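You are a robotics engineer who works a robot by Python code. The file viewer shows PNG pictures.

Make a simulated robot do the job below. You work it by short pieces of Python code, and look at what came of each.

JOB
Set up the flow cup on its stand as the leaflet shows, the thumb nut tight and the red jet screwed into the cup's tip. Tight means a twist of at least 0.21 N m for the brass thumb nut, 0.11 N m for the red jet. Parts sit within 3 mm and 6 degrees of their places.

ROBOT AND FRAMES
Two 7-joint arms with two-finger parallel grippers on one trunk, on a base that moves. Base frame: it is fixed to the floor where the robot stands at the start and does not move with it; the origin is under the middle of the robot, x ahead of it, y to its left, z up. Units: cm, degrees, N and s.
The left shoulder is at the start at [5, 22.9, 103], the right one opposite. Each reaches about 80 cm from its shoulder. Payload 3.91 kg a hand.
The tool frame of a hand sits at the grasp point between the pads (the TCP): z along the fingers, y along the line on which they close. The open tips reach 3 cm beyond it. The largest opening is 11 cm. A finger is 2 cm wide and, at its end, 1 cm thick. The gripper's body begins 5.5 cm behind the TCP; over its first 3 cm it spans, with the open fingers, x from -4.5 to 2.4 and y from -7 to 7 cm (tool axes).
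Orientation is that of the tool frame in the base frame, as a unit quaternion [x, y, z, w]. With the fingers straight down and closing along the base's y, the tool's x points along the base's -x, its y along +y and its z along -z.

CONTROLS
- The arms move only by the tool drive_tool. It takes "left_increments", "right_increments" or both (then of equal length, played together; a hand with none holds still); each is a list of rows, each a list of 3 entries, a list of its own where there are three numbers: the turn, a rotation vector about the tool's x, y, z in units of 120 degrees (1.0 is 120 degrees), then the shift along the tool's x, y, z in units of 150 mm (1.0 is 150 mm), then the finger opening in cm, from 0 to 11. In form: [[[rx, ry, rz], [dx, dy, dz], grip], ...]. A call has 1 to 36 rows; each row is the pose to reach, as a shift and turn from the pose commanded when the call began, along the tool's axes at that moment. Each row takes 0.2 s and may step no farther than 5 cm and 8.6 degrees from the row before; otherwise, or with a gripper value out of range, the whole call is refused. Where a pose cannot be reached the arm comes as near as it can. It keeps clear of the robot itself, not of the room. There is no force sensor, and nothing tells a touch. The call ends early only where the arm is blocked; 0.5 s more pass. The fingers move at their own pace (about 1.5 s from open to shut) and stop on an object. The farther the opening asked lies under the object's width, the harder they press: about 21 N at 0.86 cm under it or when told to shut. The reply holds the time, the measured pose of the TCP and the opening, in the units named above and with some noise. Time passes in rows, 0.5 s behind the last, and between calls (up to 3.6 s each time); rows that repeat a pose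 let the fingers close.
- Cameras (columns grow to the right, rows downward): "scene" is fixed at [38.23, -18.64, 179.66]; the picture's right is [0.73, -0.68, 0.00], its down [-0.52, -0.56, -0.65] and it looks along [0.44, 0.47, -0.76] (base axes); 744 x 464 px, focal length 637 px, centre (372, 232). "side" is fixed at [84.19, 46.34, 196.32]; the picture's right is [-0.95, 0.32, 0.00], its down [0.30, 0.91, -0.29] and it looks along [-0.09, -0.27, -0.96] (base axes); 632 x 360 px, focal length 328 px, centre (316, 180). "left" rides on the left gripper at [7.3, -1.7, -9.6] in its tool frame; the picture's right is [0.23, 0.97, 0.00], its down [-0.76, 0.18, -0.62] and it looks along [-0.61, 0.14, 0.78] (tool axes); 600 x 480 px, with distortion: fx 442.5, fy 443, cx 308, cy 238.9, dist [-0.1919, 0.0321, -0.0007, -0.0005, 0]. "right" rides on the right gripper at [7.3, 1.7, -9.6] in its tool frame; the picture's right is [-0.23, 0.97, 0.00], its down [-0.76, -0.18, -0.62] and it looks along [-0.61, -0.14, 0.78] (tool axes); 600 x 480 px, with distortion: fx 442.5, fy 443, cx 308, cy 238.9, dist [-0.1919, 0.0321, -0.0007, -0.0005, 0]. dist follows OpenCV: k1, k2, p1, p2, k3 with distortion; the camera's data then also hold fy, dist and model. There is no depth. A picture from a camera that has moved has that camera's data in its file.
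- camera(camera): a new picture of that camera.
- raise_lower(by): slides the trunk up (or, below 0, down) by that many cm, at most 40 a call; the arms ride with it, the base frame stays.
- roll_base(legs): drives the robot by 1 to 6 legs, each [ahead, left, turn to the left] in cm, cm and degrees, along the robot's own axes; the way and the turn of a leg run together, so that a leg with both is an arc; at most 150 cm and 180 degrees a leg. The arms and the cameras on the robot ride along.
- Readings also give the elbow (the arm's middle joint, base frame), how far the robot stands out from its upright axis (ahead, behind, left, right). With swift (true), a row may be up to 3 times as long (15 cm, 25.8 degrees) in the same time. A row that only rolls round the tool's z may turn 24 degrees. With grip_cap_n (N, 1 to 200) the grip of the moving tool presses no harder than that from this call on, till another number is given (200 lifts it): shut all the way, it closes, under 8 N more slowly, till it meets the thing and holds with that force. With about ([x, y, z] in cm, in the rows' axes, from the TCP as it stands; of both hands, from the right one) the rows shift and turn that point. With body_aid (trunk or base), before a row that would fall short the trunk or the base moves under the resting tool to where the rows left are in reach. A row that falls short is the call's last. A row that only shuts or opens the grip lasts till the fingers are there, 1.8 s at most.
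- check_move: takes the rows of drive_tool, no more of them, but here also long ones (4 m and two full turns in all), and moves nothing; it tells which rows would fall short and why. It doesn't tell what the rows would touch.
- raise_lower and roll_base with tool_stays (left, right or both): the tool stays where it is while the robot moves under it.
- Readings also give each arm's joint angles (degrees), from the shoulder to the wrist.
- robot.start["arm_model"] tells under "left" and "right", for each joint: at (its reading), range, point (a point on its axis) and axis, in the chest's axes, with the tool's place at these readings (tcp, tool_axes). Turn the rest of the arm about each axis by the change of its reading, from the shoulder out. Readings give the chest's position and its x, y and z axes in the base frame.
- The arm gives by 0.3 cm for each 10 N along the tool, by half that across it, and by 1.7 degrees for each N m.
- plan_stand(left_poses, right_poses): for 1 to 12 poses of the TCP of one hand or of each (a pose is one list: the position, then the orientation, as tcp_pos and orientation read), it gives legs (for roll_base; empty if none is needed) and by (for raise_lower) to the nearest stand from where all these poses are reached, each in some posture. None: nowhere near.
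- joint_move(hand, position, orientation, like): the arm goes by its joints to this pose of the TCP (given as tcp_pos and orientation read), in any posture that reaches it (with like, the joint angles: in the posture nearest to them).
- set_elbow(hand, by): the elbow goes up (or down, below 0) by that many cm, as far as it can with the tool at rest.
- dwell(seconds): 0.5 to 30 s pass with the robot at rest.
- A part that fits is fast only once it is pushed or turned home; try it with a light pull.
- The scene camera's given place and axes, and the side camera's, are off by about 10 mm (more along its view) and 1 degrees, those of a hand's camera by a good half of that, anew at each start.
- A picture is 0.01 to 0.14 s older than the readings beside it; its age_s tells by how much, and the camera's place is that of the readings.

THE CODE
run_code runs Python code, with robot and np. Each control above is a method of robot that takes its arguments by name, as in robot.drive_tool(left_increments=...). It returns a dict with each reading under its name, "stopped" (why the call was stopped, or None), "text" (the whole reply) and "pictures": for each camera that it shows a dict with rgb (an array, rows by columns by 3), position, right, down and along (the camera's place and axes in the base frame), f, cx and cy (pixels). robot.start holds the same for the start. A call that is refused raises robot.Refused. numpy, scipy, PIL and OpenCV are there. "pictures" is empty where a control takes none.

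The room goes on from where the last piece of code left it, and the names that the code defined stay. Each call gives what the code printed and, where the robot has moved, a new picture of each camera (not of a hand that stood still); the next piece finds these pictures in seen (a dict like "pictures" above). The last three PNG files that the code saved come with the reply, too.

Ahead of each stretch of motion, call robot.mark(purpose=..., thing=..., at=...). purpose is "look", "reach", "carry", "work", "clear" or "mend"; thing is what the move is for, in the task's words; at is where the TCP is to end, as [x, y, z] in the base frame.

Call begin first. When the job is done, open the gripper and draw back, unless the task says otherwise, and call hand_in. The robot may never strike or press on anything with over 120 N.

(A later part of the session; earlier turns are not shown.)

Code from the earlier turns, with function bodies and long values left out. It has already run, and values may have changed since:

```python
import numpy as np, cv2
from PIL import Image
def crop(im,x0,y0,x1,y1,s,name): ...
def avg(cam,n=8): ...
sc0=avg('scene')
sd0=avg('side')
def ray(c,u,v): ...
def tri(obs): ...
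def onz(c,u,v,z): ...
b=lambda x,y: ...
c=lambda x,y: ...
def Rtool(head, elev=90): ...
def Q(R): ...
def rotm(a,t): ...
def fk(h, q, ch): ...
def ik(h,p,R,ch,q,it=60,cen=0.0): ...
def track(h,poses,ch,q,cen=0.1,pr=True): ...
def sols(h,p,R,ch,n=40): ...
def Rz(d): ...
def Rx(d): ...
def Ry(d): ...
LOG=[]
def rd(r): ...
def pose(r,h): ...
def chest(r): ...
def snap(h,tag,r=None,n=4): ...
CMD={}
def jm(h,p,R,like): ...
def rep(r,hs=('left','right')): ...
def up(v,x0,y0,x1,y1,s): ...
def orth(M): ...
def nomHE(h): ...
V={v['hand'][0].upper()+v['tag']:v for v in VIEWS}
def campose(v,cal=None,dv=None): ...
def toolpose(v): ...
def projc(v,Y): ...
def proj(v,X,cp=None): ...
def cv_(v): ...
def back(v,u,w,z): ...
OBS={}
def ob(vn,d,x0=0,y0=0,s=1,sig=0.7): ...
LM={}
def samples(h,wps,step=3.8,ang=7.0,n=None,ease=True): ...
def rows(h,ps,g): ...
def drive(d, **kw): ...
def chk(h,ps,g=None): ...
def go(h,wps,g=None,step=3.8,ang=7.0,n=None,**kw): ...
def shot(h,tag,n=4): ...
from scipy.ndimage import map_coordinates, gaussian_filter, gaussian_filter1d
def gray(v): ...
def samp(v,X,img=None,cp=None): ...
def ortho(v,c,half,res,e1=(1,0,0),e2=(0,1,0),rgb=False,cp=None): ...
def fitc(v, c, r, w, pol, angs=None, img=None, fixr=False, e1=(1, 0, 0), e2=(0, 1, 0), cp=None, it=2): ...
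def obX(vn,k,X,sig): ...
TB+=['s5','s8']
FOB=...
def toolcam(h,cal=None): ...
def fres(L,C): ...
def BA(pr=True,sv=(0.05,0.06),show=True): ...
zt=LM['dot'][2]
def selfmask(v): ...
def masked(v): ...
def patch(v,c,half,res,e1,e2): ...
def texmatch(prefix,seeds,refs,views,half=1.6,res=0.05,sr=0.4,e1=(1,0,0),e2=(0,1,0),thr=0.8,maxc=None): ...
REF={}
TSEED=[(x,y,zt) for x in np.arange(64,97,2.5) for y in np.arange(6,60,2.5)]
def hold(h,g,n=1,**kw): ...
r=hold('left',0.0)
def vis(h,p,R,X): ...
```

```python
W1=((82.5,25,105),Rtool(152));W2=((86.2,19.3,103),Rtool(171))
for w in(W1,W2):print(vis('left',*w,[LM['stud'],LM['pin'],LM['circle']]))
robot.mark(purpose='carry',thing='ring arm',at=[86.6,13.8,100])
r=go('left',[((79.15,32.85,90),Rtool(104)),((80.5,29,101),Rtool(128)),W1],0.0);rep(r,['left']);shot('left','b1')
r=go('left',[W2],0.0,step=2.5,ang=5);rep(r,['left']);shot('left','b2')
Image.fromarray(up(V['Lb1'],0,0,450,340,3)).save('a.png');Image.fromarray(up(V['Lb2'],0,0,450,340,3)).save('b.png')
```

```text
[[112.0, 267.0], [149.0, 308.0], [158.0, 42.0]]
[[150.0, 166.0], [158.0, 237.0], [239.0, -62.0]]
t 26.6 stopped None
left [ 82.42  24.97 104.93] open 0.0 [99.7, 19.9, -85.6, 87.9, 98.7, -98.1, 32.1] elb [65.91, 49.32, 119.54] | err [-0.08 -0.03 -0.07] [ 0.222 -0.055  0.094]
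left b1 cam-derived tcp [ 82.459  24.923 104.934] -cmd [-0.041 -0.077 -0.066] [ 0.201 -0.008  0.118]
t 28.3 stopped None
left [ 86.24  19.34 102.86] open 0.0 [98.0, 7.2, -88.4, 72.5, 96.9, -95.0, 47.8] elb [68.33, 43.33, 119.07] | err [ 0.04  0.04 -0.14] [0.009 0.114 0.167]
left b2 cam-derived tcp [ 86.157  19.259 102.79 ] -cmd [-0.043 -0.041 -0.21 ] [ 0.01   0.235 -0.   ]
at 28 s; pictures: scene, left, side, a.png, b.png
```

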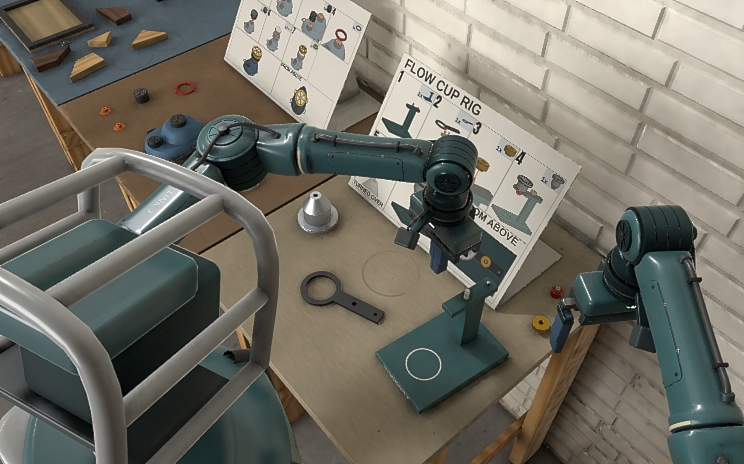

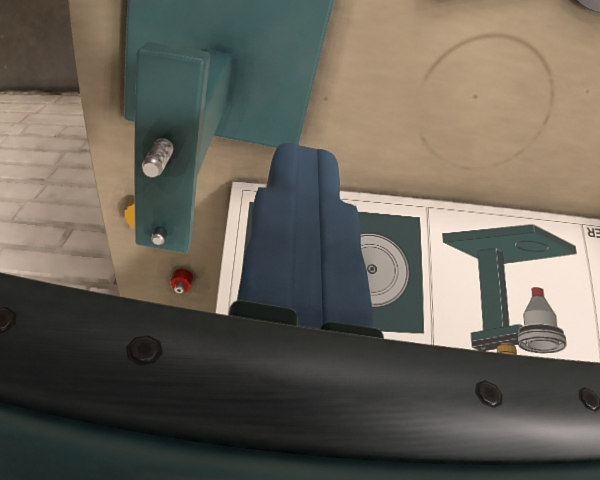

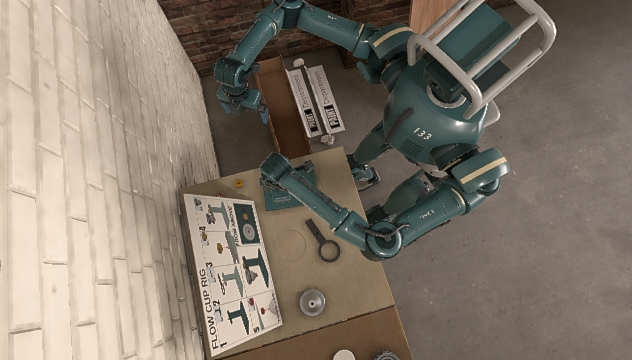

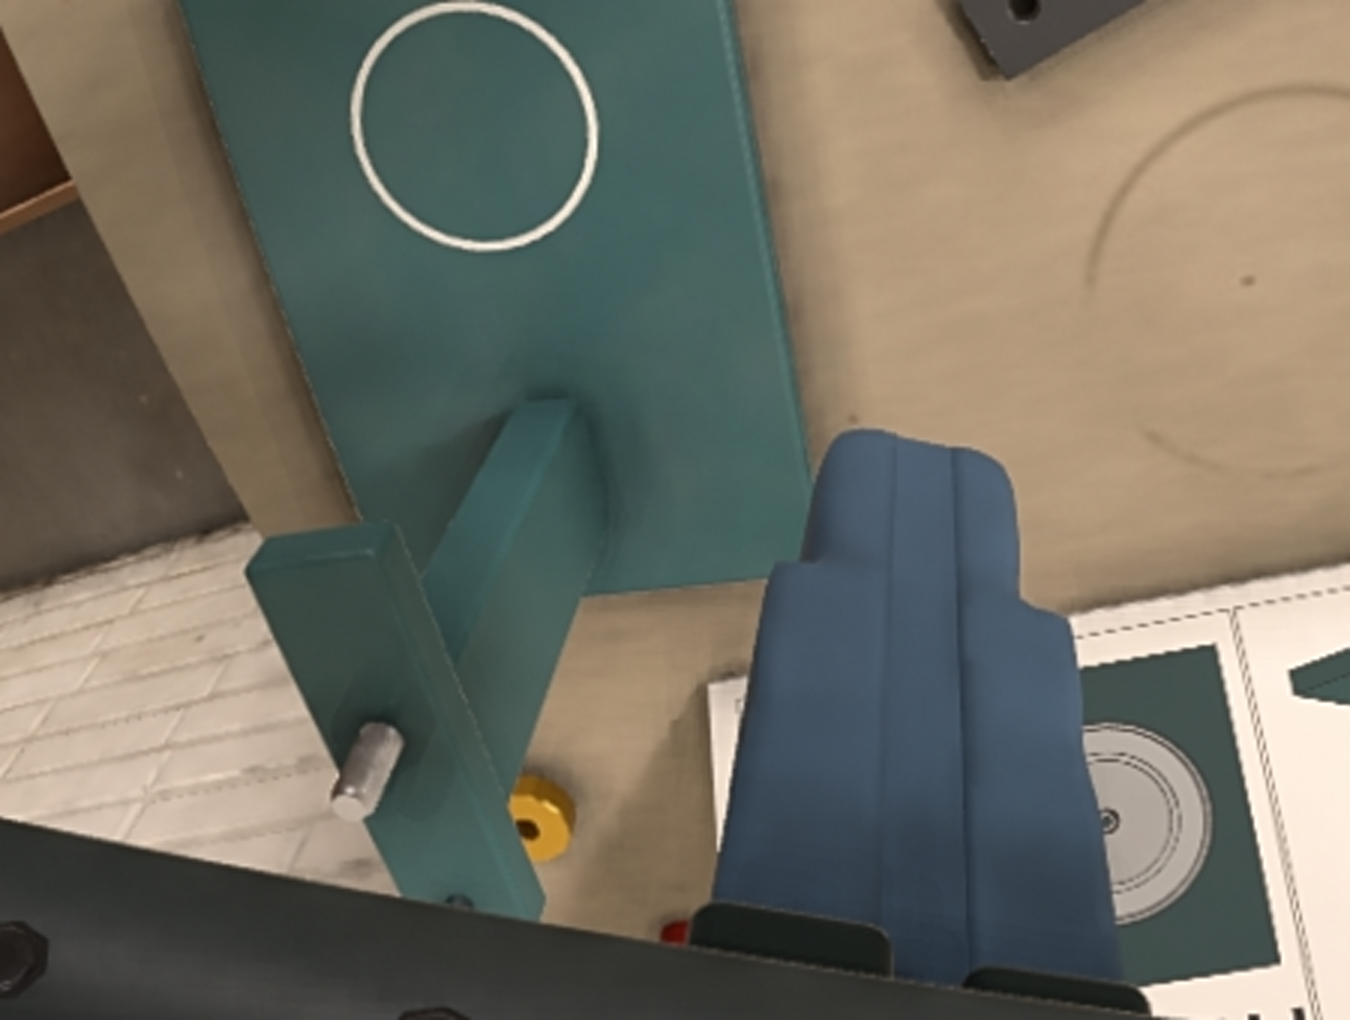

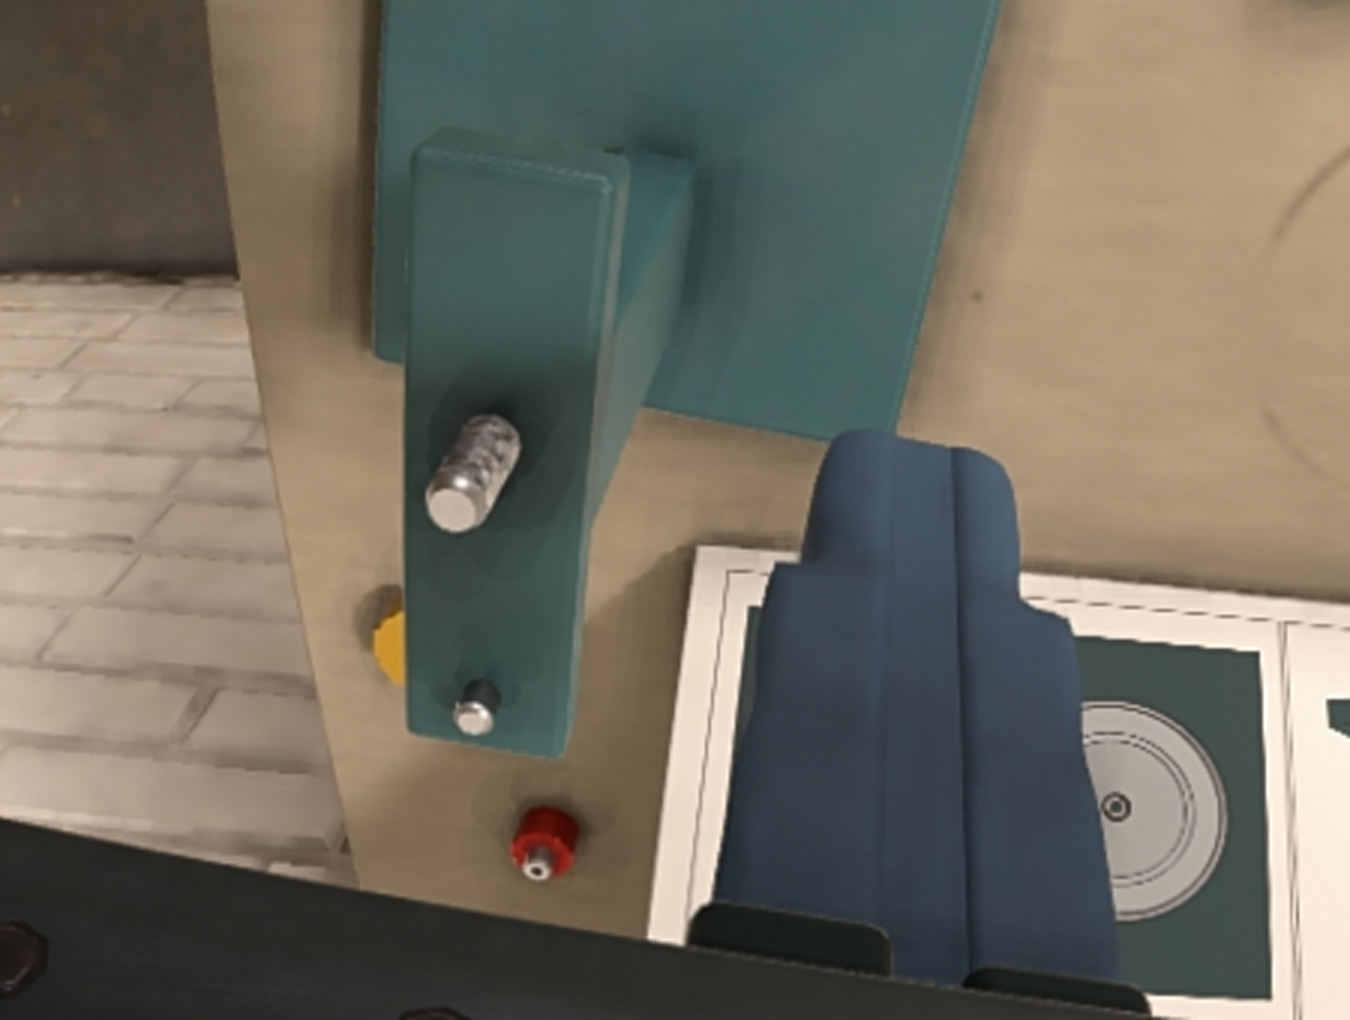

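```python
V['La4']['dv']=V['La3']['dv']
Image.fromarray(np.hstack([up(V['La3'],200,110,400,320,4),up(V['La4'],200,110,400,320,4)])).save('a.png')
for n in('La3','La4'):
    p,R=toolpose(V[n]);print(n,p)
sc1=avg('scene');sc1.update(hand='scene',tag='1');sd1=avg('side');sd1.update(hand='side',tag='1')
ims=[ortho(v,[79,35,82.6],10,0.04,rgb=True) for v in(sc0,sc1,sd0,sd1)]
Image.fromarray(np.vstack([np.hstack(ims[:2]),np.hstack(ims[2:])])).save('b.png')
for v in(sc0,sc1,V['Lpre']):
    print(fitc(v,[77.4,39.8,82.58],2.8,0.6,1*0,angs=np.arange(0,360,5)),fitc(v,[77.4,39.8,82.58],3.8,0.5,1,angs=np.arange(-30,240,5)))
print(LOG[-3]['text'])
```

```text
La3 [79.059 32.818 84.912]
La4 [79.054 32.795 84.903]
(array([77.429, 39.679, 82.58 ]), np.float64(2.839417294339978), np.float64(0.049373936955250164), np.int64(72)) (array([77.347, 39.503, 82.58 ]), np.float64(3.92632223319744), np.float64(0.04516703467820804), np.int64(54))
(array([76.981, 39.545, 82.58 ]), np.float64(3.2764433458385342), np.float64(0.13379979878814918), np.int64(71)) (array([77.367, 39.013, 82.58 ]), np.float64(3.927866578095112), np.float64(0.04308611469805612), np.int64(54))
(array([77.326, 39.567, 82.58 ]), np.float64(2.6776350157776663), np.float64(0.040294673574450934), np.int64(72)) (array([77.38, 39.6 , 82.58]), np.float64(3.874329372614291), np.float64(0.01693341313035357), np.int64(54))
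time: 24.2
left_tcp_pos: [79.07, 32.91, 84.91]
left_orientation: [0.616, 0.787, 0.0, 0.0]
left_opening: 2.52
left_joint angles: [79.9, 35.0, -96.2, 99.7, 79.7, -79.7, -19.0]
left_elbow: [61.39, 56.45, 109.72]
right_tcp_pos: [89.91, -5.96, 108.08]
right_orientation: [-0.462, 0.887, 0.001, 0.0]
right_opening: 11.01
right_joint angles: [103.1, 48.6, -86.3, 88.5, 98.6, -103.7, -4.8]
right_elbow: [69.94, -27.12, 119.56]
left joints allow a turn about the tool's z of: [150.0, -190.0]
trunk travel left (down, up): [-36.5, 13.8]
robot x, y, heading: [36.87, 13.13, 9.2]
stands out: [55.3, 29.5, 45.3, 51.2]
chest position: [36.82, 13.06, 114.54]
chest axes: [[0.9879, 0.1553, 0.0005], [-0.1553, 0.9879, 0.0001], [-0.0005, -0.0002, 1.0]]
at 28 s; pictures: a.png, b.png
```

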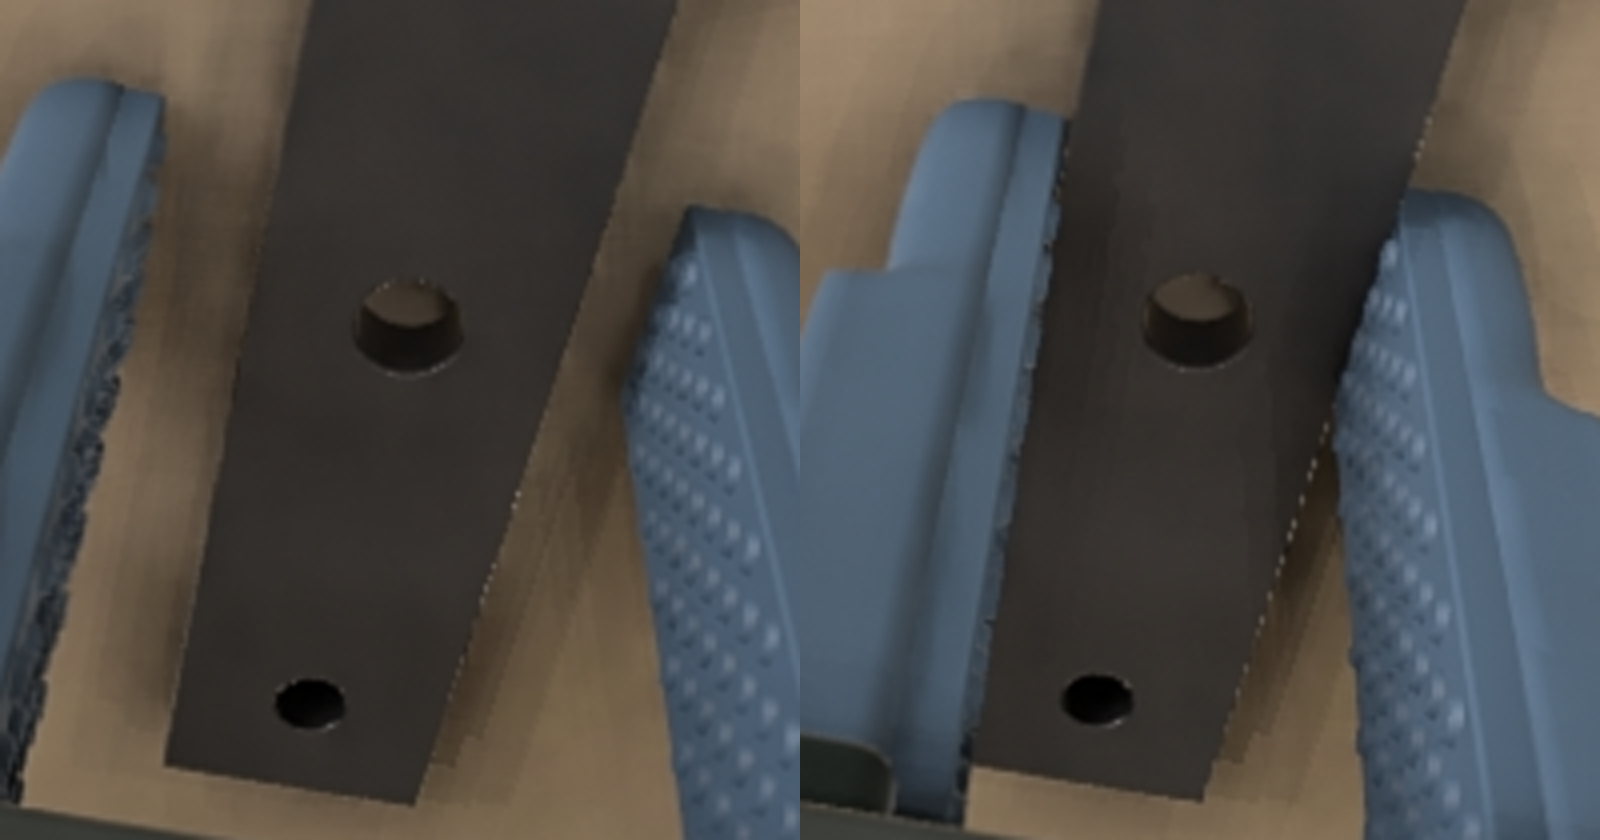

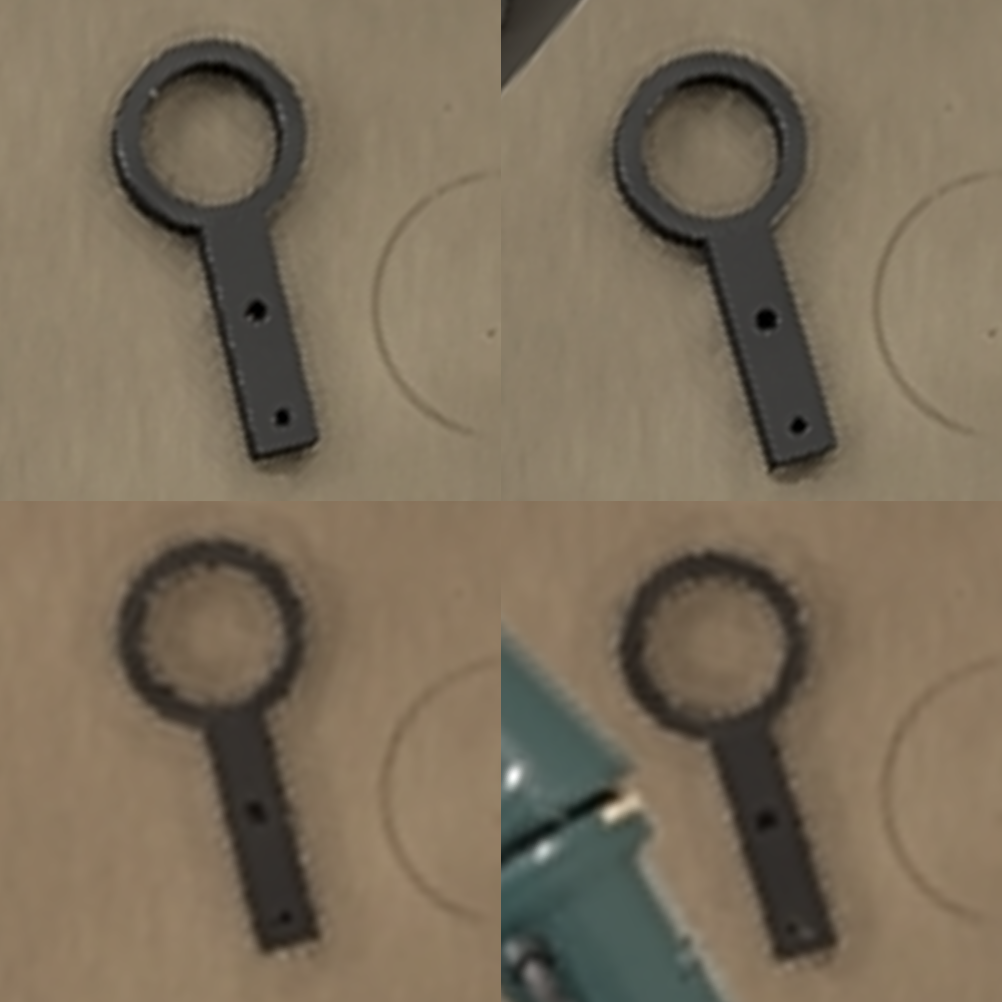

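```python
robot.mark(purpose='mend',thing='ring arm',at=[78.86,34.52,84.85])
r=go('left',[((81,29,98),Rtool(128)),((78.86,34.52,88.0),Rtool(106.9))],4.2);rep(r,['left']);v=shot('left','c1')
def grid(im,c,half,res,st=1.0):
    im=np.ascontiguousarray(im)
    for ax in(0,1):
        for g in np.arange(np.ceil((c[ax]-half)/st)*st,c[ax]+half,st):
            t=int(round(((g-c[0]+half) if ax==0 else (c[1]+half-g))/res))
            if ax==0: cv2.line(im,(t,0),(t,12),(255,255,0),1);cv2.putText(im,'%g'%round(g,2),(t+2,24),0,.4,(255,255,0),1)
            else: cv2.line(im,(0,t),(12,t),(255,255,0),1);cv2.putText(im,'%g'%round(g,2),(14,t+4),0,.4,(255,255,0),1)
    return im
cc=[79.5,32.5,82.58];Image.fromarray(grid(ortho(v,cc,6,0.0125,rgb=True),cc,6,0.0125)).save('a.png')
print(fitc(v,[79.56,32.22,82.58],0.43,0.2,0))
```

```text
t 30.9 stopped None
left [78.64 34.4  88.05] open 4.21 [83.4, 38.6, -95.9, 102.8, 82.6, -81.3, -17.0] elb [60.15, 58.06, 111.38] | err [-0.22 -0.12  0.05] [-0.136 -0.184 -0.067]
left c1 cam-derived tcp [78.561 34.419 87.959] -cmd [-0.299 -0.101 -0.041] [-0.001 -0.138 -0.005]
(array([79.509, 32.152, 82.58 ]), np.float64(0.45208887624961275), np.float64(0.010493022684106013), np.int64(72))
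at 31 s; pictures: scene, left, side, a.png
```

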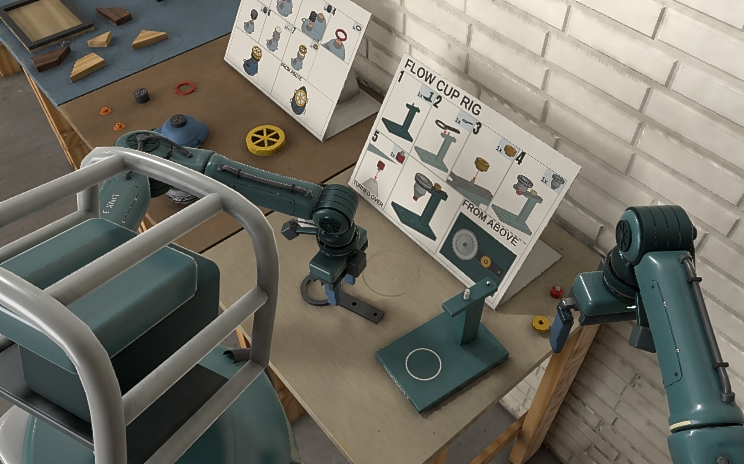

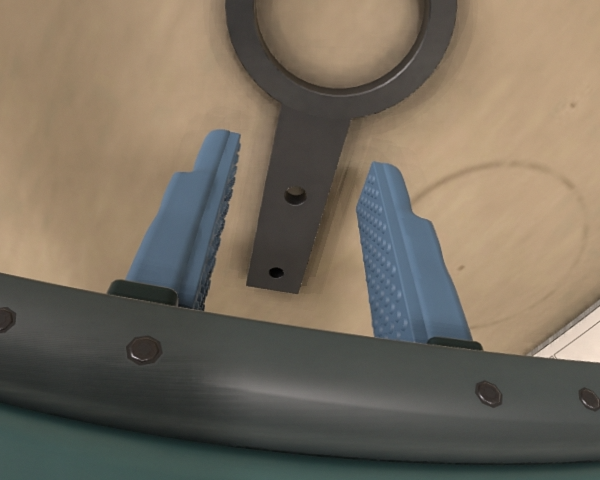

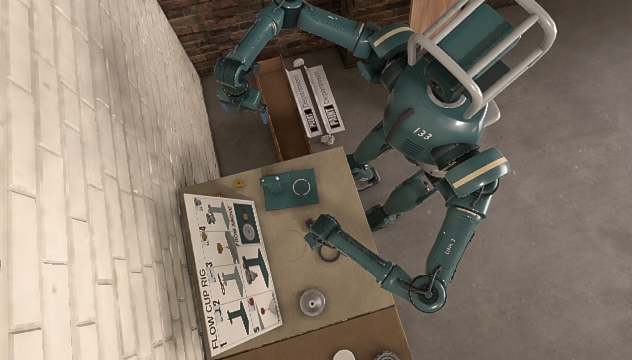

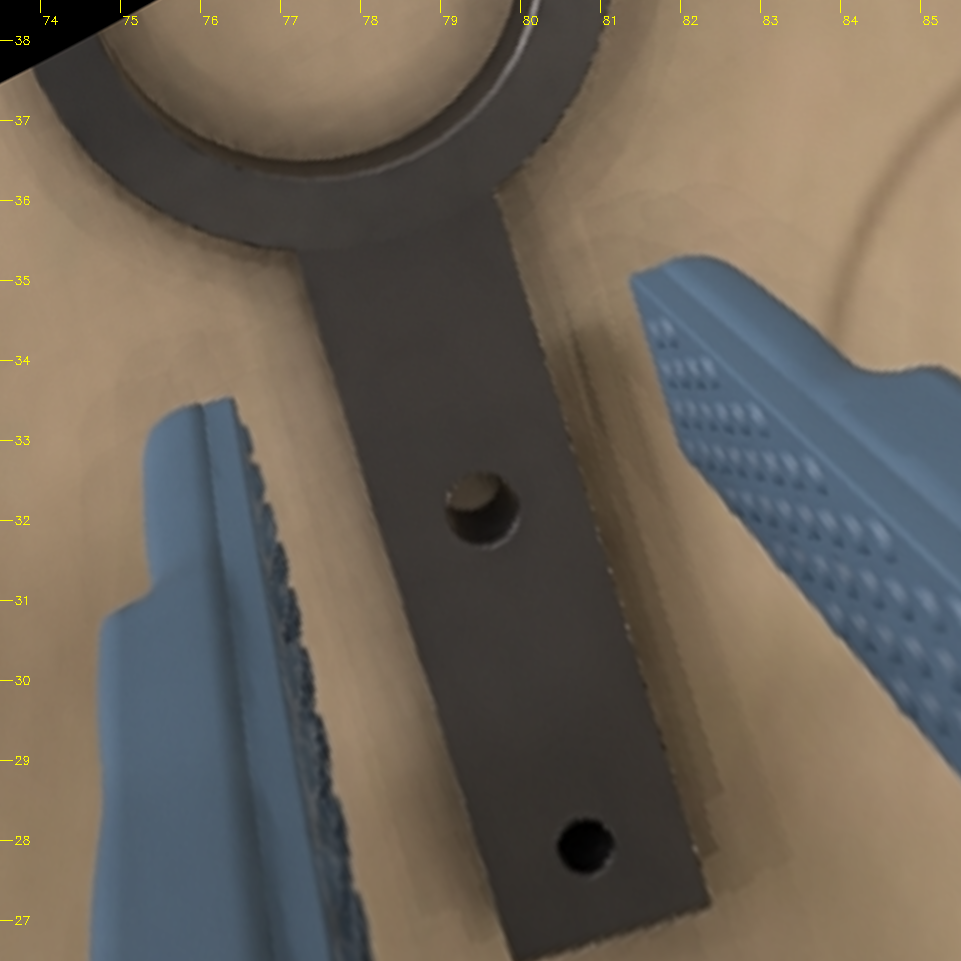

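```python
r=go('left',[((78.85,34.47,84.78),Rtool(107.2))],4.2,step=1.2);rep(r,['left']);shot('left','c2')
r=hold('left',0.0,n=4);rep(r,['left']);shot('left','c3')
Image.fromarray(np.hstack([up(V['Lc2'],200,60,400,320,4),up(V['Lc3'],200,60,400,320,4)])).save('a.png')
```

```text
t 32.2 stopped None
left [78.82 34.42 85.04] open 4.24 [80.2, 37.5, -97.1, 100.6, 79.8, -78.7, -17.4] elb [60.56, 57.67, 110.33] | err [-0.03 -0.05  0.26] [ 0.024 -0.16  -0.207]
left c2 cam-derived tcp [78.625 34.359 84.996] -cmd [-0.225 -0.111  0.216] [ 0.056 -0.037 -0.3  ]
t 33.6 stopped None
left [78.79 34.38 85.06] open 2.55 [80.2, 37.5, -97.1, 100.6, 79.8, -78.7, -17.1] elb [60.46, 57.56, 110.2] | err [-0.06 -0.09  0.28] [0.068 0.092 0.046]
left c3 cam-derived tcp [78.906 34.352 85.045] -cmd [ 0.056 -0.118  0.265] [0.016 0.043 0.008]
at 34 s; pictures: scene, left, side, a.png
```

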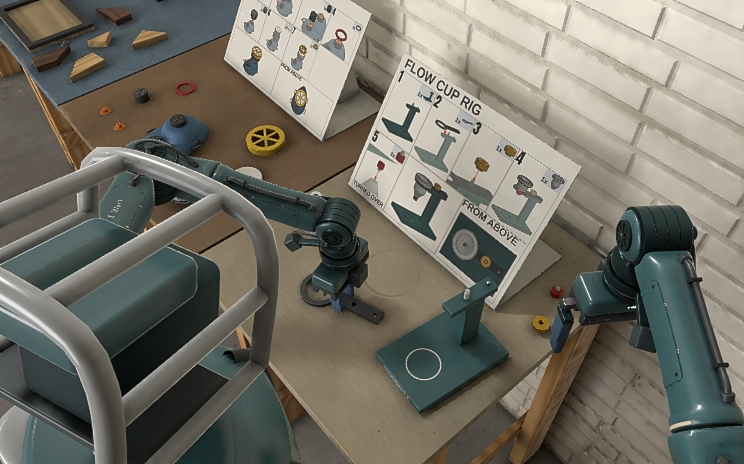

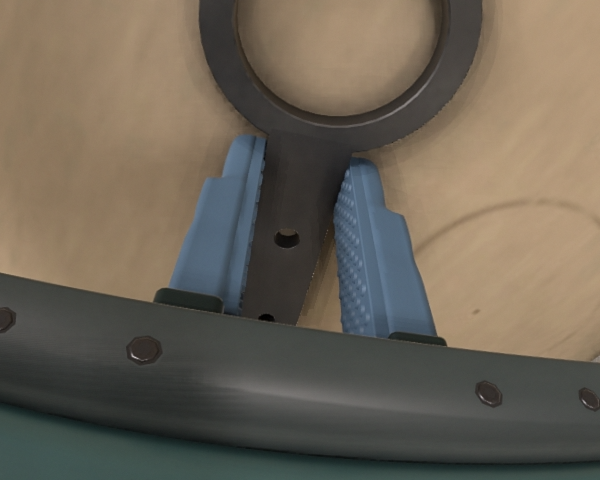

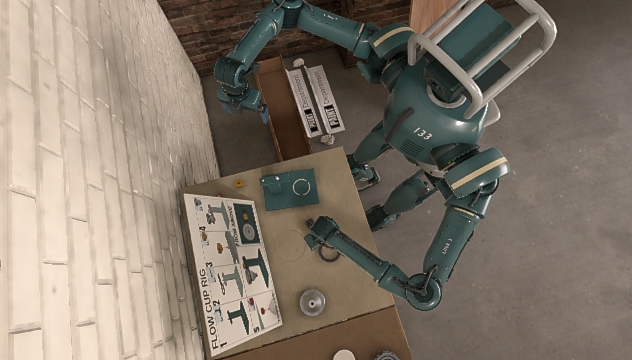

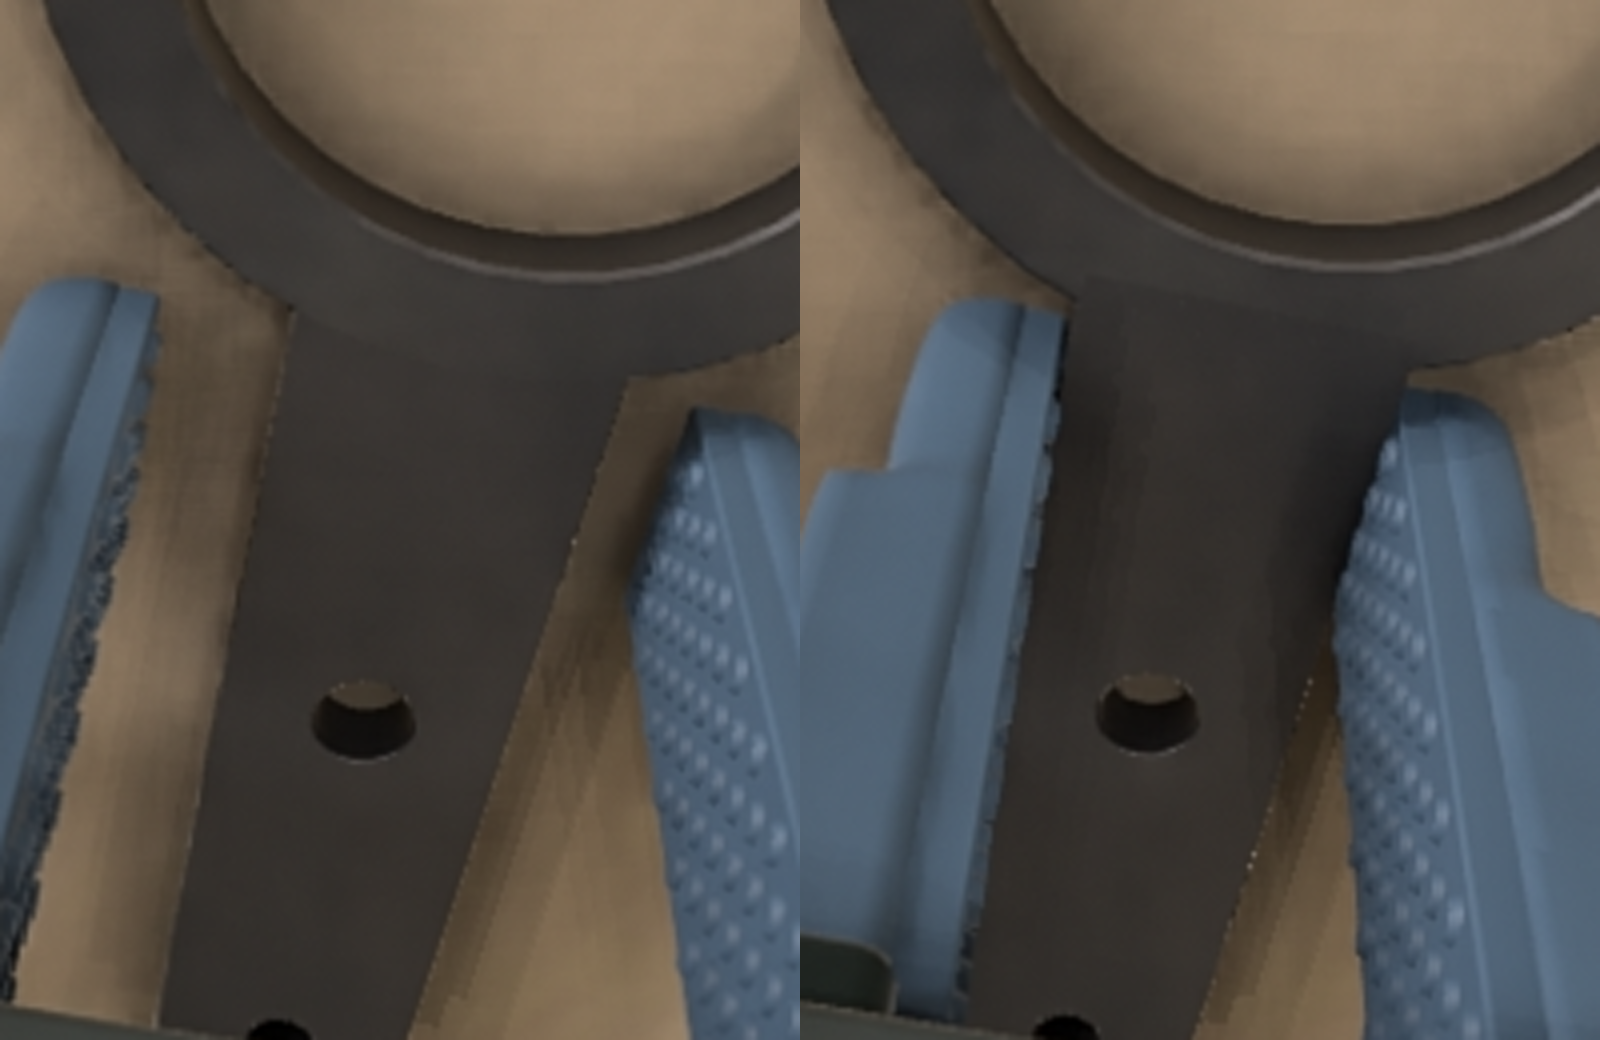

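```python
def spot(v,X,r=0.35):
    X=np.array(X,float)
    for _ in range(2):
        a=np.arange(-r*2,r*2+1e-6,r/10);G=X+a[None,:,None]*np.array([1,0,0])+a[:,None,None]*np.array([0,1,0]);I=samp(v,G,masked(v))
        if np.isnan(I).any():return None
        D=gaussian_filter(I,12,mode='nearest')-gaussian_filter(I,2,mode='nearest');y,x=np.unravel_index(D[8:-8,8:-8].argmax(),(len(a)-16,)*2);y+=8;x+=8
        w=np.clip(D[y-8:y+9,x-8:x+9]-D[y,x]*.4,0,None);X=(G[y-8:y+9,x-8:x+9]*w[...,None]).sum((0,1))/w.sum()
    return X
for vn in V:
    if vn in('sd','Lstart','Rstart'):continue
    for k in('dot','s2','s3','s4','s8'):
        if vn in OBS[k] or (vn[:2] in('La','Lb','Lc') and k!='s3'):
            uv=proj(V[vn],LM[k])
            if not(8<uv[0]<V[vn]['rgb'].shape[1]-8 and 8<uv[1]<460):continue
            X=spot(V[vn],LM[k])
            if X is not None and np.linalg.norm(X-LM[k])<0.45: obX(vn,k,X,0.35);print(vn,k,(X-LM[k]).round(2),proj(V[vn],X).round(2))
for vn in('Lb1','Lb2','Lc1','Lc2','Lc3','La4'):
    cfit=fitc(V[vn],LM['stain'],5.32,0.5,-2,img=masked(V[vn]),fixr=True);print(vn,cfit);obX(vn,'stain',cfit[0],0.5 if cfit[3]>40 else 1.5)
obX('Lb1','circle',fitc(V['Lb1'],LM['circle'],2.89,0.6,2,img=masked(V['Lb1']),fixr=True)[0],0.2)
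ob('Lb1',{'stud':(348,806),'nut':(528,830),'leafBR':(708,683),'pic1':(1108,821),'pic2':(1216,645),'pic3':(1279,962)},0,0,3,0.5)
ob('Lb2',{'stud':(452,509),'pin':(473,717),'jet':(537,870),'leafBR':(697,547),'pic1':(1116,806),'pic2':(1259,653),'pic3':(1272,998)},0,0,3,0.4)
ob('Rrolled',{'pic1':(645,776),'pic2':(736,668),'pic3':(761,886)},230,0,4,0.5);ob('Lpre',{'pic2':(807,754)},0,0,2.5,0.5)
for vn in('Lc1','Lc2'):
    obX(vn,'h1b',fitc(V[vn],[79.51,32.15,82.58],0.45,0.2,0)[0],0.3)
texmatch('_t',TSEED,['La1','Lpre','Rrolled'],['Lb1','Lb2','Lc1','Lc2','Lc3'],maxc=0.12,thr=0.75)
BA(sv=(0.09,0.08))
for n in V:
    if 'cmd' in V[n]: print(n,toolpose(V[n])[0],toolpose(V[n])[0]-V[n]['cmd'][0],toolpose(V[n])[0]-V[n]['tcp'])
```

```text
Rrolled dot [ 0.03 -0.01 -0.  ] [431.5  102.01]
Rrolled s2 [ 0.    0.02 -0.  ] [491.53  89.4 ]
Rrolled s3 [ 0.03 -0.01 -0.  ] [540.09  78.96]
Rrolled s4 [ 0.01 -0.01 -0.  ] [357.98 113.1 ]
Rrolled s8 [0.02 0.03 0.  ] [340.9  149.42]
Lpre dot [ 0.02  0.   -0.  ] [319.93 213.58]
Lpre s2 [-0.    0.01  0.  ] [409.49 175.63]
Lpre s3 [ 0.01 -0.01 -0.  ] [488.68 140.56]
Lpre s4 [0.01 0.   0.  ] [221.16 248.22]
sc dot [ 0.   -0.05 -0.  ] [391.96 277.84]
sc s2 [-0.02 -0.03 -0.  ] [353.05 254.99]
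sc s3 [-0.02 -0.09 -0.  ] [321.7  237.54]
La1 s2 [0.01 0.01 0.  ] [530.06  80.68]
La1 s4 [ 0.01 -0.   -0.  ] [328.27 275.97]
La2 dot [ 0.03 -0.01  0.  ] [498.   175.44]
La3 dot [-0.02  0.01 -0.  ] [505.63 280.24]
La4 dot [-0.04  0.01 -0.  ] [505.91 279.45]
Lb1 dot [ 0.   -0.05  0.  ] [415.65  93.2 ]
Lb1 s2 [-0.02 -0.05  0.  ] [526.77  49.01]
Lb2 dot [-0.06 -0.14 -0.  ] [474.94  96.28]
Lb2 s2 [-0.05 -0.16 -0.  ] [586.89  91.11]
Lb2 s4 [-0.08 -0.11 -0.  ] [325.31  98.38]
Lc1 s2 [-0.06 -0.01 -0.  ] [572.52 104.67]
Lc3 dot [ 0.24 -0.06  0.  ] [475.89 311.2 ]
Lb1 (array([89.684, 33.17 , 81.824]), 5.32, np.float64(0.016067784474259383), np.int64(66))
Lb2 (array([89.623, 33.068, 81.824]), 5.32, np.float64(0.012719638530132915), np.int64(68))
Lc1 (array([89.657, 33.22 , 81.824]), 5.32, np.float64(0.01688533473411491), np.int64(42))
Lc2 (array([89.606, 33.177, 81.824]), 5.32, np.float64(0.012110128658222585), np.int64(18))
Lc3 (array([89.933, 33.246, 81.824]), 5.32, np.float64(0.018275022502246774), np.int64(20))
La4 (array([89.644, 33.231, 81.824]), 5.32, np.float64(0.0020530380754637534), np.int64(19))
_t {'Lc1': 5, 'Lc2': 3, 'Lc3': 3, 'Lb1': 26, 'Lb2': 26}
left [ 0.251  0.128 -0.115 -0.197 -0.11   0.115] +- [0.024 0.039 0.085 0.074 0.091 0.096]
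right [-0.103  0.32  -1.06   0.05  -0.553 -0.269] +- [0.148 0.151 0.142 0.149 0.155 0.125]
scene [ 0.298  0.273  0.75   0.288 -0.758 -0.133] +- [0.494 0.512 0.334 0.24  0.232 0.198]
side [-0.356  0.143  0.191 -0.094 -0.065 -0.533] +- [0.799 0.815 0.6   0.412 0.403 0.328]
La1 40 rms 1.43 ['_t205', '_t227'] [-0.067 -0.015  0.064 -0.016 -0.053 -0.033]
La2 13 rms 0.82 ['_t161'] [ 0.004  0.046 -0.072  0.041  0.008 -0.017]
La3 8 rms 0.20 [] [-0.035  0.029  0.078 -0.008  0.008  0.008]
La4 2 rms 0.09 [] [ 0.032  0.001  0.034 -0.008  0.009  0.003]
Lb1 36 rms 1.23 ['_t110', '_t183'] [-0.031  0.031 -0.004 -0.016 -0.03   0.024]
Lb2 37 rms 0.29 [] [ 0.056  0.057  0.02  -0.     0.091 -0.027]
Lc1 8 rms 0.31 [] [ 0.05   0.02  -0.008  0.004 -0.003  0.052]
Lc2 5 rms 0.18 [] [ 0.119  0.024 -0.046 -0.004  0.031  0.01 ]
Lc3 5 rms 0.35 [] [-0.128 -0.003 -0.075  0.021 -0.032  0.024]
Lpre 66 rms 0.28 [] [ 0.014 -0.082 -0.001 -0.014 -0.018  0.006]
Lrolled 32 rms 0.95 ['_t161'] [ 0.008 -0.104 -0.037  0.016 -0.04  -0.016]
Rpre 5 rms 0.32 [] [-0.     0.005 -0.035  0.006 -0.007 -0.005]
Rrolled 59 rms 0.74 ['_t126', '_t214'] [-0.024 -0.007  0.087 -0.004 -0.007 -0.002]
sc 15 rms 0.27 [] 
sd 10 rms 0.29 [] 
cuptip [88.017 52.97  89.067] +- [0.146 0.114 0.207] 5
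hole1 [79.18  32.566 82.607] +- [0.044 0.047 0.11 ] 8
hole2 [80.242 28.297 82.6  ] +- [0.046 0.054 0.107] 7
stud [87.001 13.818 98.695] +- [0.078 0.067 0.117] 5
pin [91.414 13.101 97.31 ] +- [0.141 0.083 0.18 ] 4
nut [100.754   6.705  83.359] +- [0.096 0.087 0.121] 5
jet [108.566   9.018  83.808] +- [0.12  0.092 0.13 ] 4
circle [79.842 14.94  83.248] +- [0.055 0.057 0.098] 7
leafBR [97.482 14.284 82.29 ] +- [0.115 0.076 0.176] 6
leafBL [98.871 56.23  82.422] +- [0.202 0.143 0.251] 5
dot [89.027 32.128 81.825] +- [0.049 0.044 0.095] 9
s2 [87.283 41.213 81.826] +- [0.051 0.044 0.095] 7
s3 [85.634 48.8   81.826] +- [0.063 0.055 0.096] 3
s6 [93.419 49.064 81.826] +- [0.118 0.117 0.096] 2
s4 [90.273 21.115 81.828] +- [0.057 0.055 0.096] 4
s5 [66.794 11.855 81.826] +- [0.068 0.087 0.096] 2
s8 [96.16  18.304 81.828] +- [0.076 0.071 0.096] 3
hcA [79.307 26.861 82.603] +- [0.046 0.067 0.115] 3
hcB [81.784 27.474 82.587] +- [0.052 0.066 0.116] 3
stain [89.687 33.205 81.824] +- [0.05  0.045 0.095] 14
pic1 [101.147  25.503  87.681] +- [0.153 0.069 0.182] 3
pic2 [98.863 29.539 83.779] +- [0.094 0.062 0.135] 4
pic3 [103.357  29.305  91.997] +- [0.147 0.076 0.148] 3
h1b [79.506 32.289 82.76 ] +- [0.076 0.135 0.221] 2
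fing [0.965 0.082 3.018] +- [0.014 0.021 0.049] 0
La1 [76.894 31.85  97.763] [-0.106 -0.15  -0.237] [ 0.024 -0.17   0.013]
La2 [79.648 30.402 89.55 ] [-0.052 -0.098  0.05 ] [-0.032 -0.038 -0.02 ]
La3 [79.035 32.824 84.957] [-0.115 -0.026 -0.043] [-0.045 -0.106  0.047]
La4 [79.097 32.773 84.904] [-0.053 -0.077 -0.096] [ 0.027 -0.137 -0.006]
Lb1 [ 82.428  24.947 104.932] [-0.072 -0.053 -0.068] [ 0.008 -0.023  0.002]
Lb2 [ 86.211  19.335 102.809] [ 0.011  0.035 -0.191] [-0.029 -0.005 -0.051]
Lc1 [78.61  34.439 87.951] [-0.25  -0.081 -0.049] [-0.03   0.039 -0.099]
Lc2 [78.75  34.385 84.95 ] [-0.1   -0.085  0.17 ] [-0.07  -0.035 -0.09 ]
Lc3 [78.77  34.349 84.968] [-0.08  -0.121  0.188] [-0.02  -0.031 -0.092]
at 34 s; pictures: none, as the robot has not moved
```

```python
robot.mark(purpose='carry',thing='ring arm',at=[84.6,14.2,100])
r=go('left',[((78.85,34.47,87.5),Rtool(107.2))],0.0,step=0.7);rep(r,['left']);shot('left','c4')
Image.fromarray(np.hstack([up(V['Lc3'],180,0,490,330,2.5),up(V['Lc4'],180,0,490,330,2.5)])).save('a.png')
```

```text
t 35.1 stopped None
left [78.83 34.43 87.47] open 2.55 [82.4, 38.2, -95.3, 102.2, 82.0, -81.5, -16.9] elb [60.64, 57.59, 111.17] | err [-0.02 -0.04 -0.03] [-0.    -0.     0.046]
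left c4 cam-derived tcp [78.713 34.312 87.518] -cmd [-0.137 -0.158  0.018] [0.013 0.004 0.012]
at 35 s; pictures: scene, left, side, a.png
```

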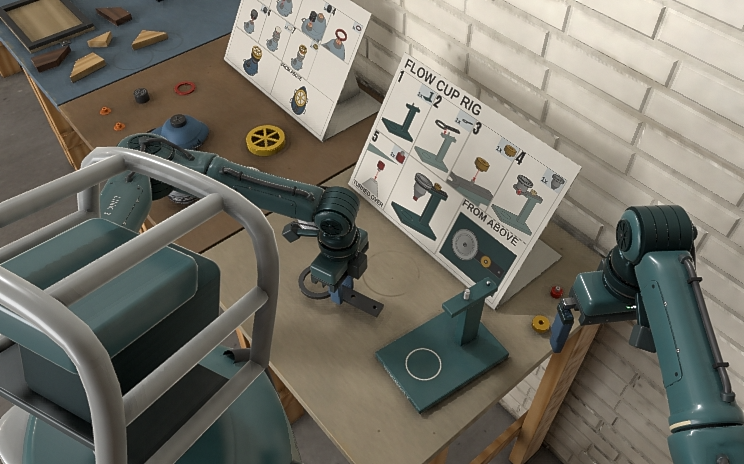

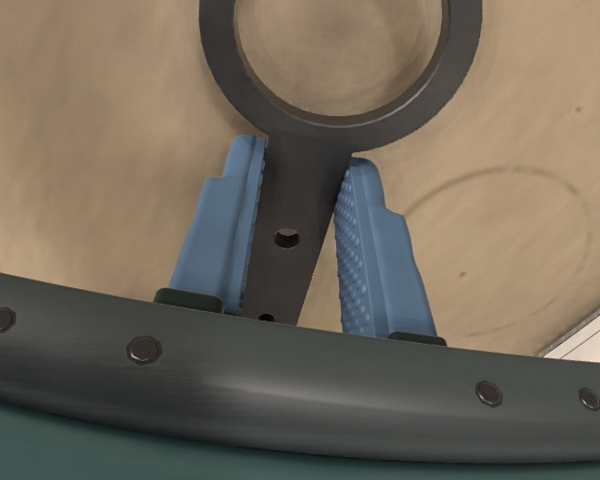

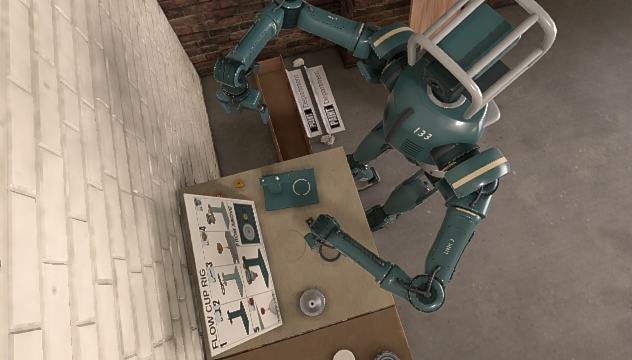

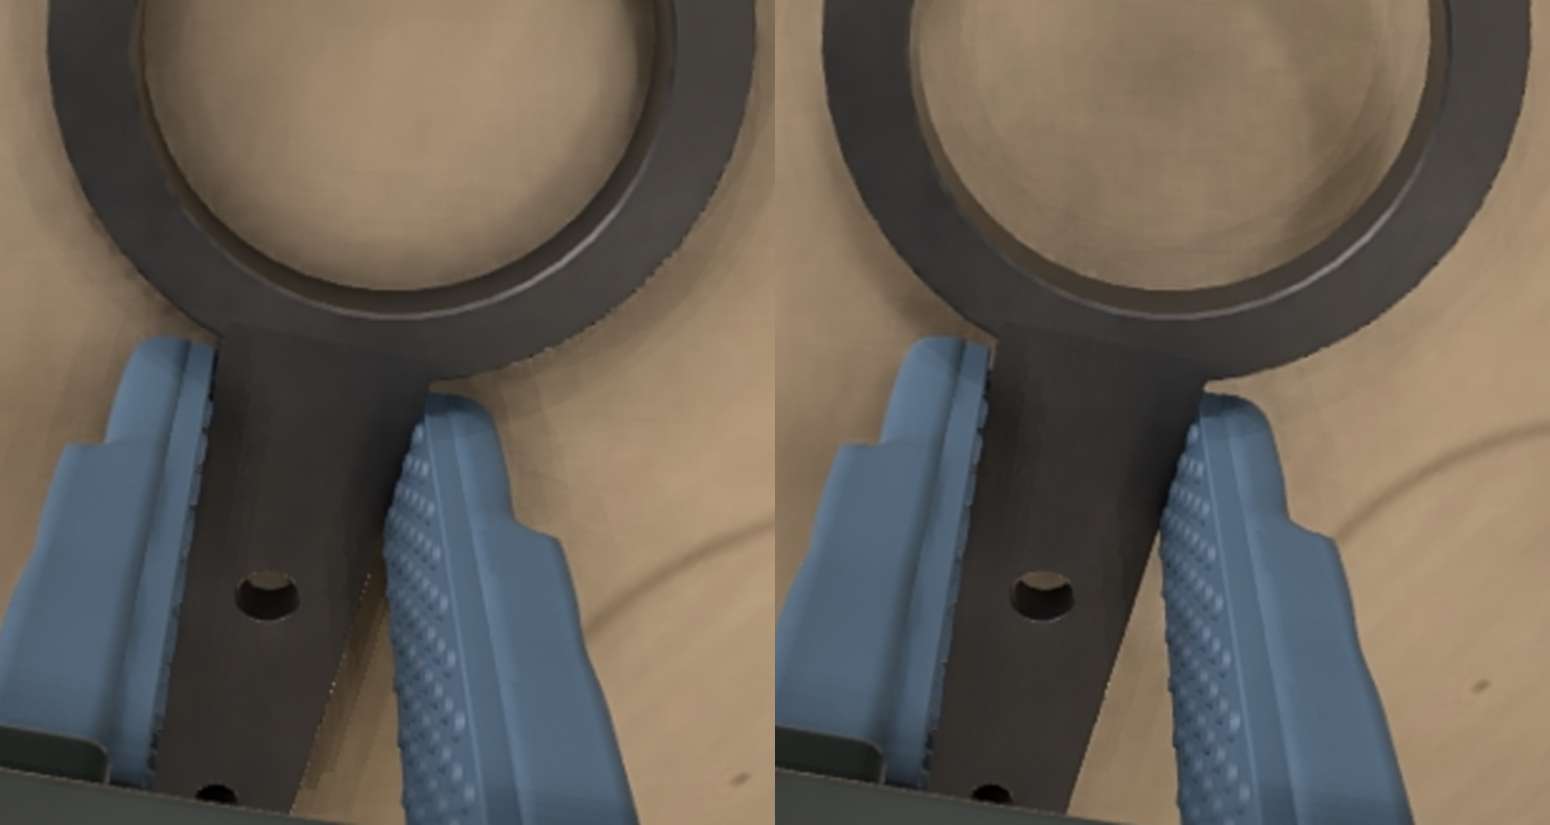

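```python
def circ(c,r,e1=(1,0,0),e2=(0,1,0),n=48):
    a=np.linspace(0,2*np.pi,n+1);return np.array(c,float)+r*(np.cos(a)[:,None]*np.array(e1,float)+np.sin(a)[:,None]*np.array(e2,float))
def overlay(v,curves,x0,y0,x1,y1,s,cp=None,gain=1.0):
    im=np.clip(up(v,x0,y0,x1,y1,s)*gain,0,255).astype(np.uint8);cols=[(255,255,0),(0,255,255),(255,0,255),(0,255,0)]
    for i,X in enumerate(curves):
        uv=(proj(v,np.atleast_2d(X),cp)+0.5-[x0,y0])*s-0.5
        for p in uv: cv2.circle(im,tuple(np.round(p*4).astype(int)),4,cols[i%4],-1,cv2.LINE_AA,2)
    return im
cpL=toolcam('left');v=V['Lc4']
print('hole1',fitc(v,[-2.4,0,2.37],0.45,0.18,0,cp=cpL),'ring in',fitc(v,[4.8,0,2.37],2.85,0.12,0,angs=np.arange(100,261,4),cp=cpL),'ring out',fitc(v,[4.8,0,2.37],3.8,0.3,1,angs=np.r_[95:145:3,215:265:3],cp=cpL))
print('hole2',fitc(v,[-6.8,0,2.37],0.33,0.2,1,angs=np.arange(-90,91,6),cp=cpL,fixr=True))
print('hole2 La3',fitc(V['La3'],LM['hole2'],0.35,0.2,1),'hole1 La3',fitc(V['La3'],LM['hole1'],0.45,0.15,0))
s_,p_=LM['stud'],LM['pin'];zh=96.65
cv=[circ(s_,0.3,n=24),circ([*s_[:2],zh],0.4,n=24),circ(p_,0.22,n=16),circ([*p_[:2],zh],0.3,n=16)]
Image.fromarray(np.hstack([overlay(V['Lb2'],cv,125,125,200,260,8),overlay(V['Lb1'],cv,95,190,190,325,8)])).save('a.png')
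Image.fromarray(ortho(v,[-1.5,0,2.37],6.5,0.0125,rgb=True,cp=cpL)).save('b.png')
```

```text
hole1 (array([-2.323, -0.022,  2.37 ]), np.float64(0.44536617372772436), np.float64(0.01067052456955922), np.int64(72)) ring in (array([4.852, 0.002, 2.37 ]), np.float64(2.800890337868114), np.float64(0.0184375864221753), np.int64(41)) ring out (array([ 4.978, -0.005,  2.37 ]), np.float64(3.7782043200355937), np.float64(0.001738749635896486), np.int64(34))
hole2 (array([-6.732, -0.008,  2.37 ]), 0.33, np.float64(0.006679557829339822), np.int64(31))
hole2 La3 (array([80.245, 28.3  , 82.6  ]), np.float64(0.3318744949854725), np.float64(0.007022052532356993), np.int64(72)) hole1 La3 (array([79.188, 32.559, 82.607]), np.float64(0.43661581550707457), np.float64(0.01041808875200173), np.int64(72))
at 35 s; pictures: a.png, b.png
```

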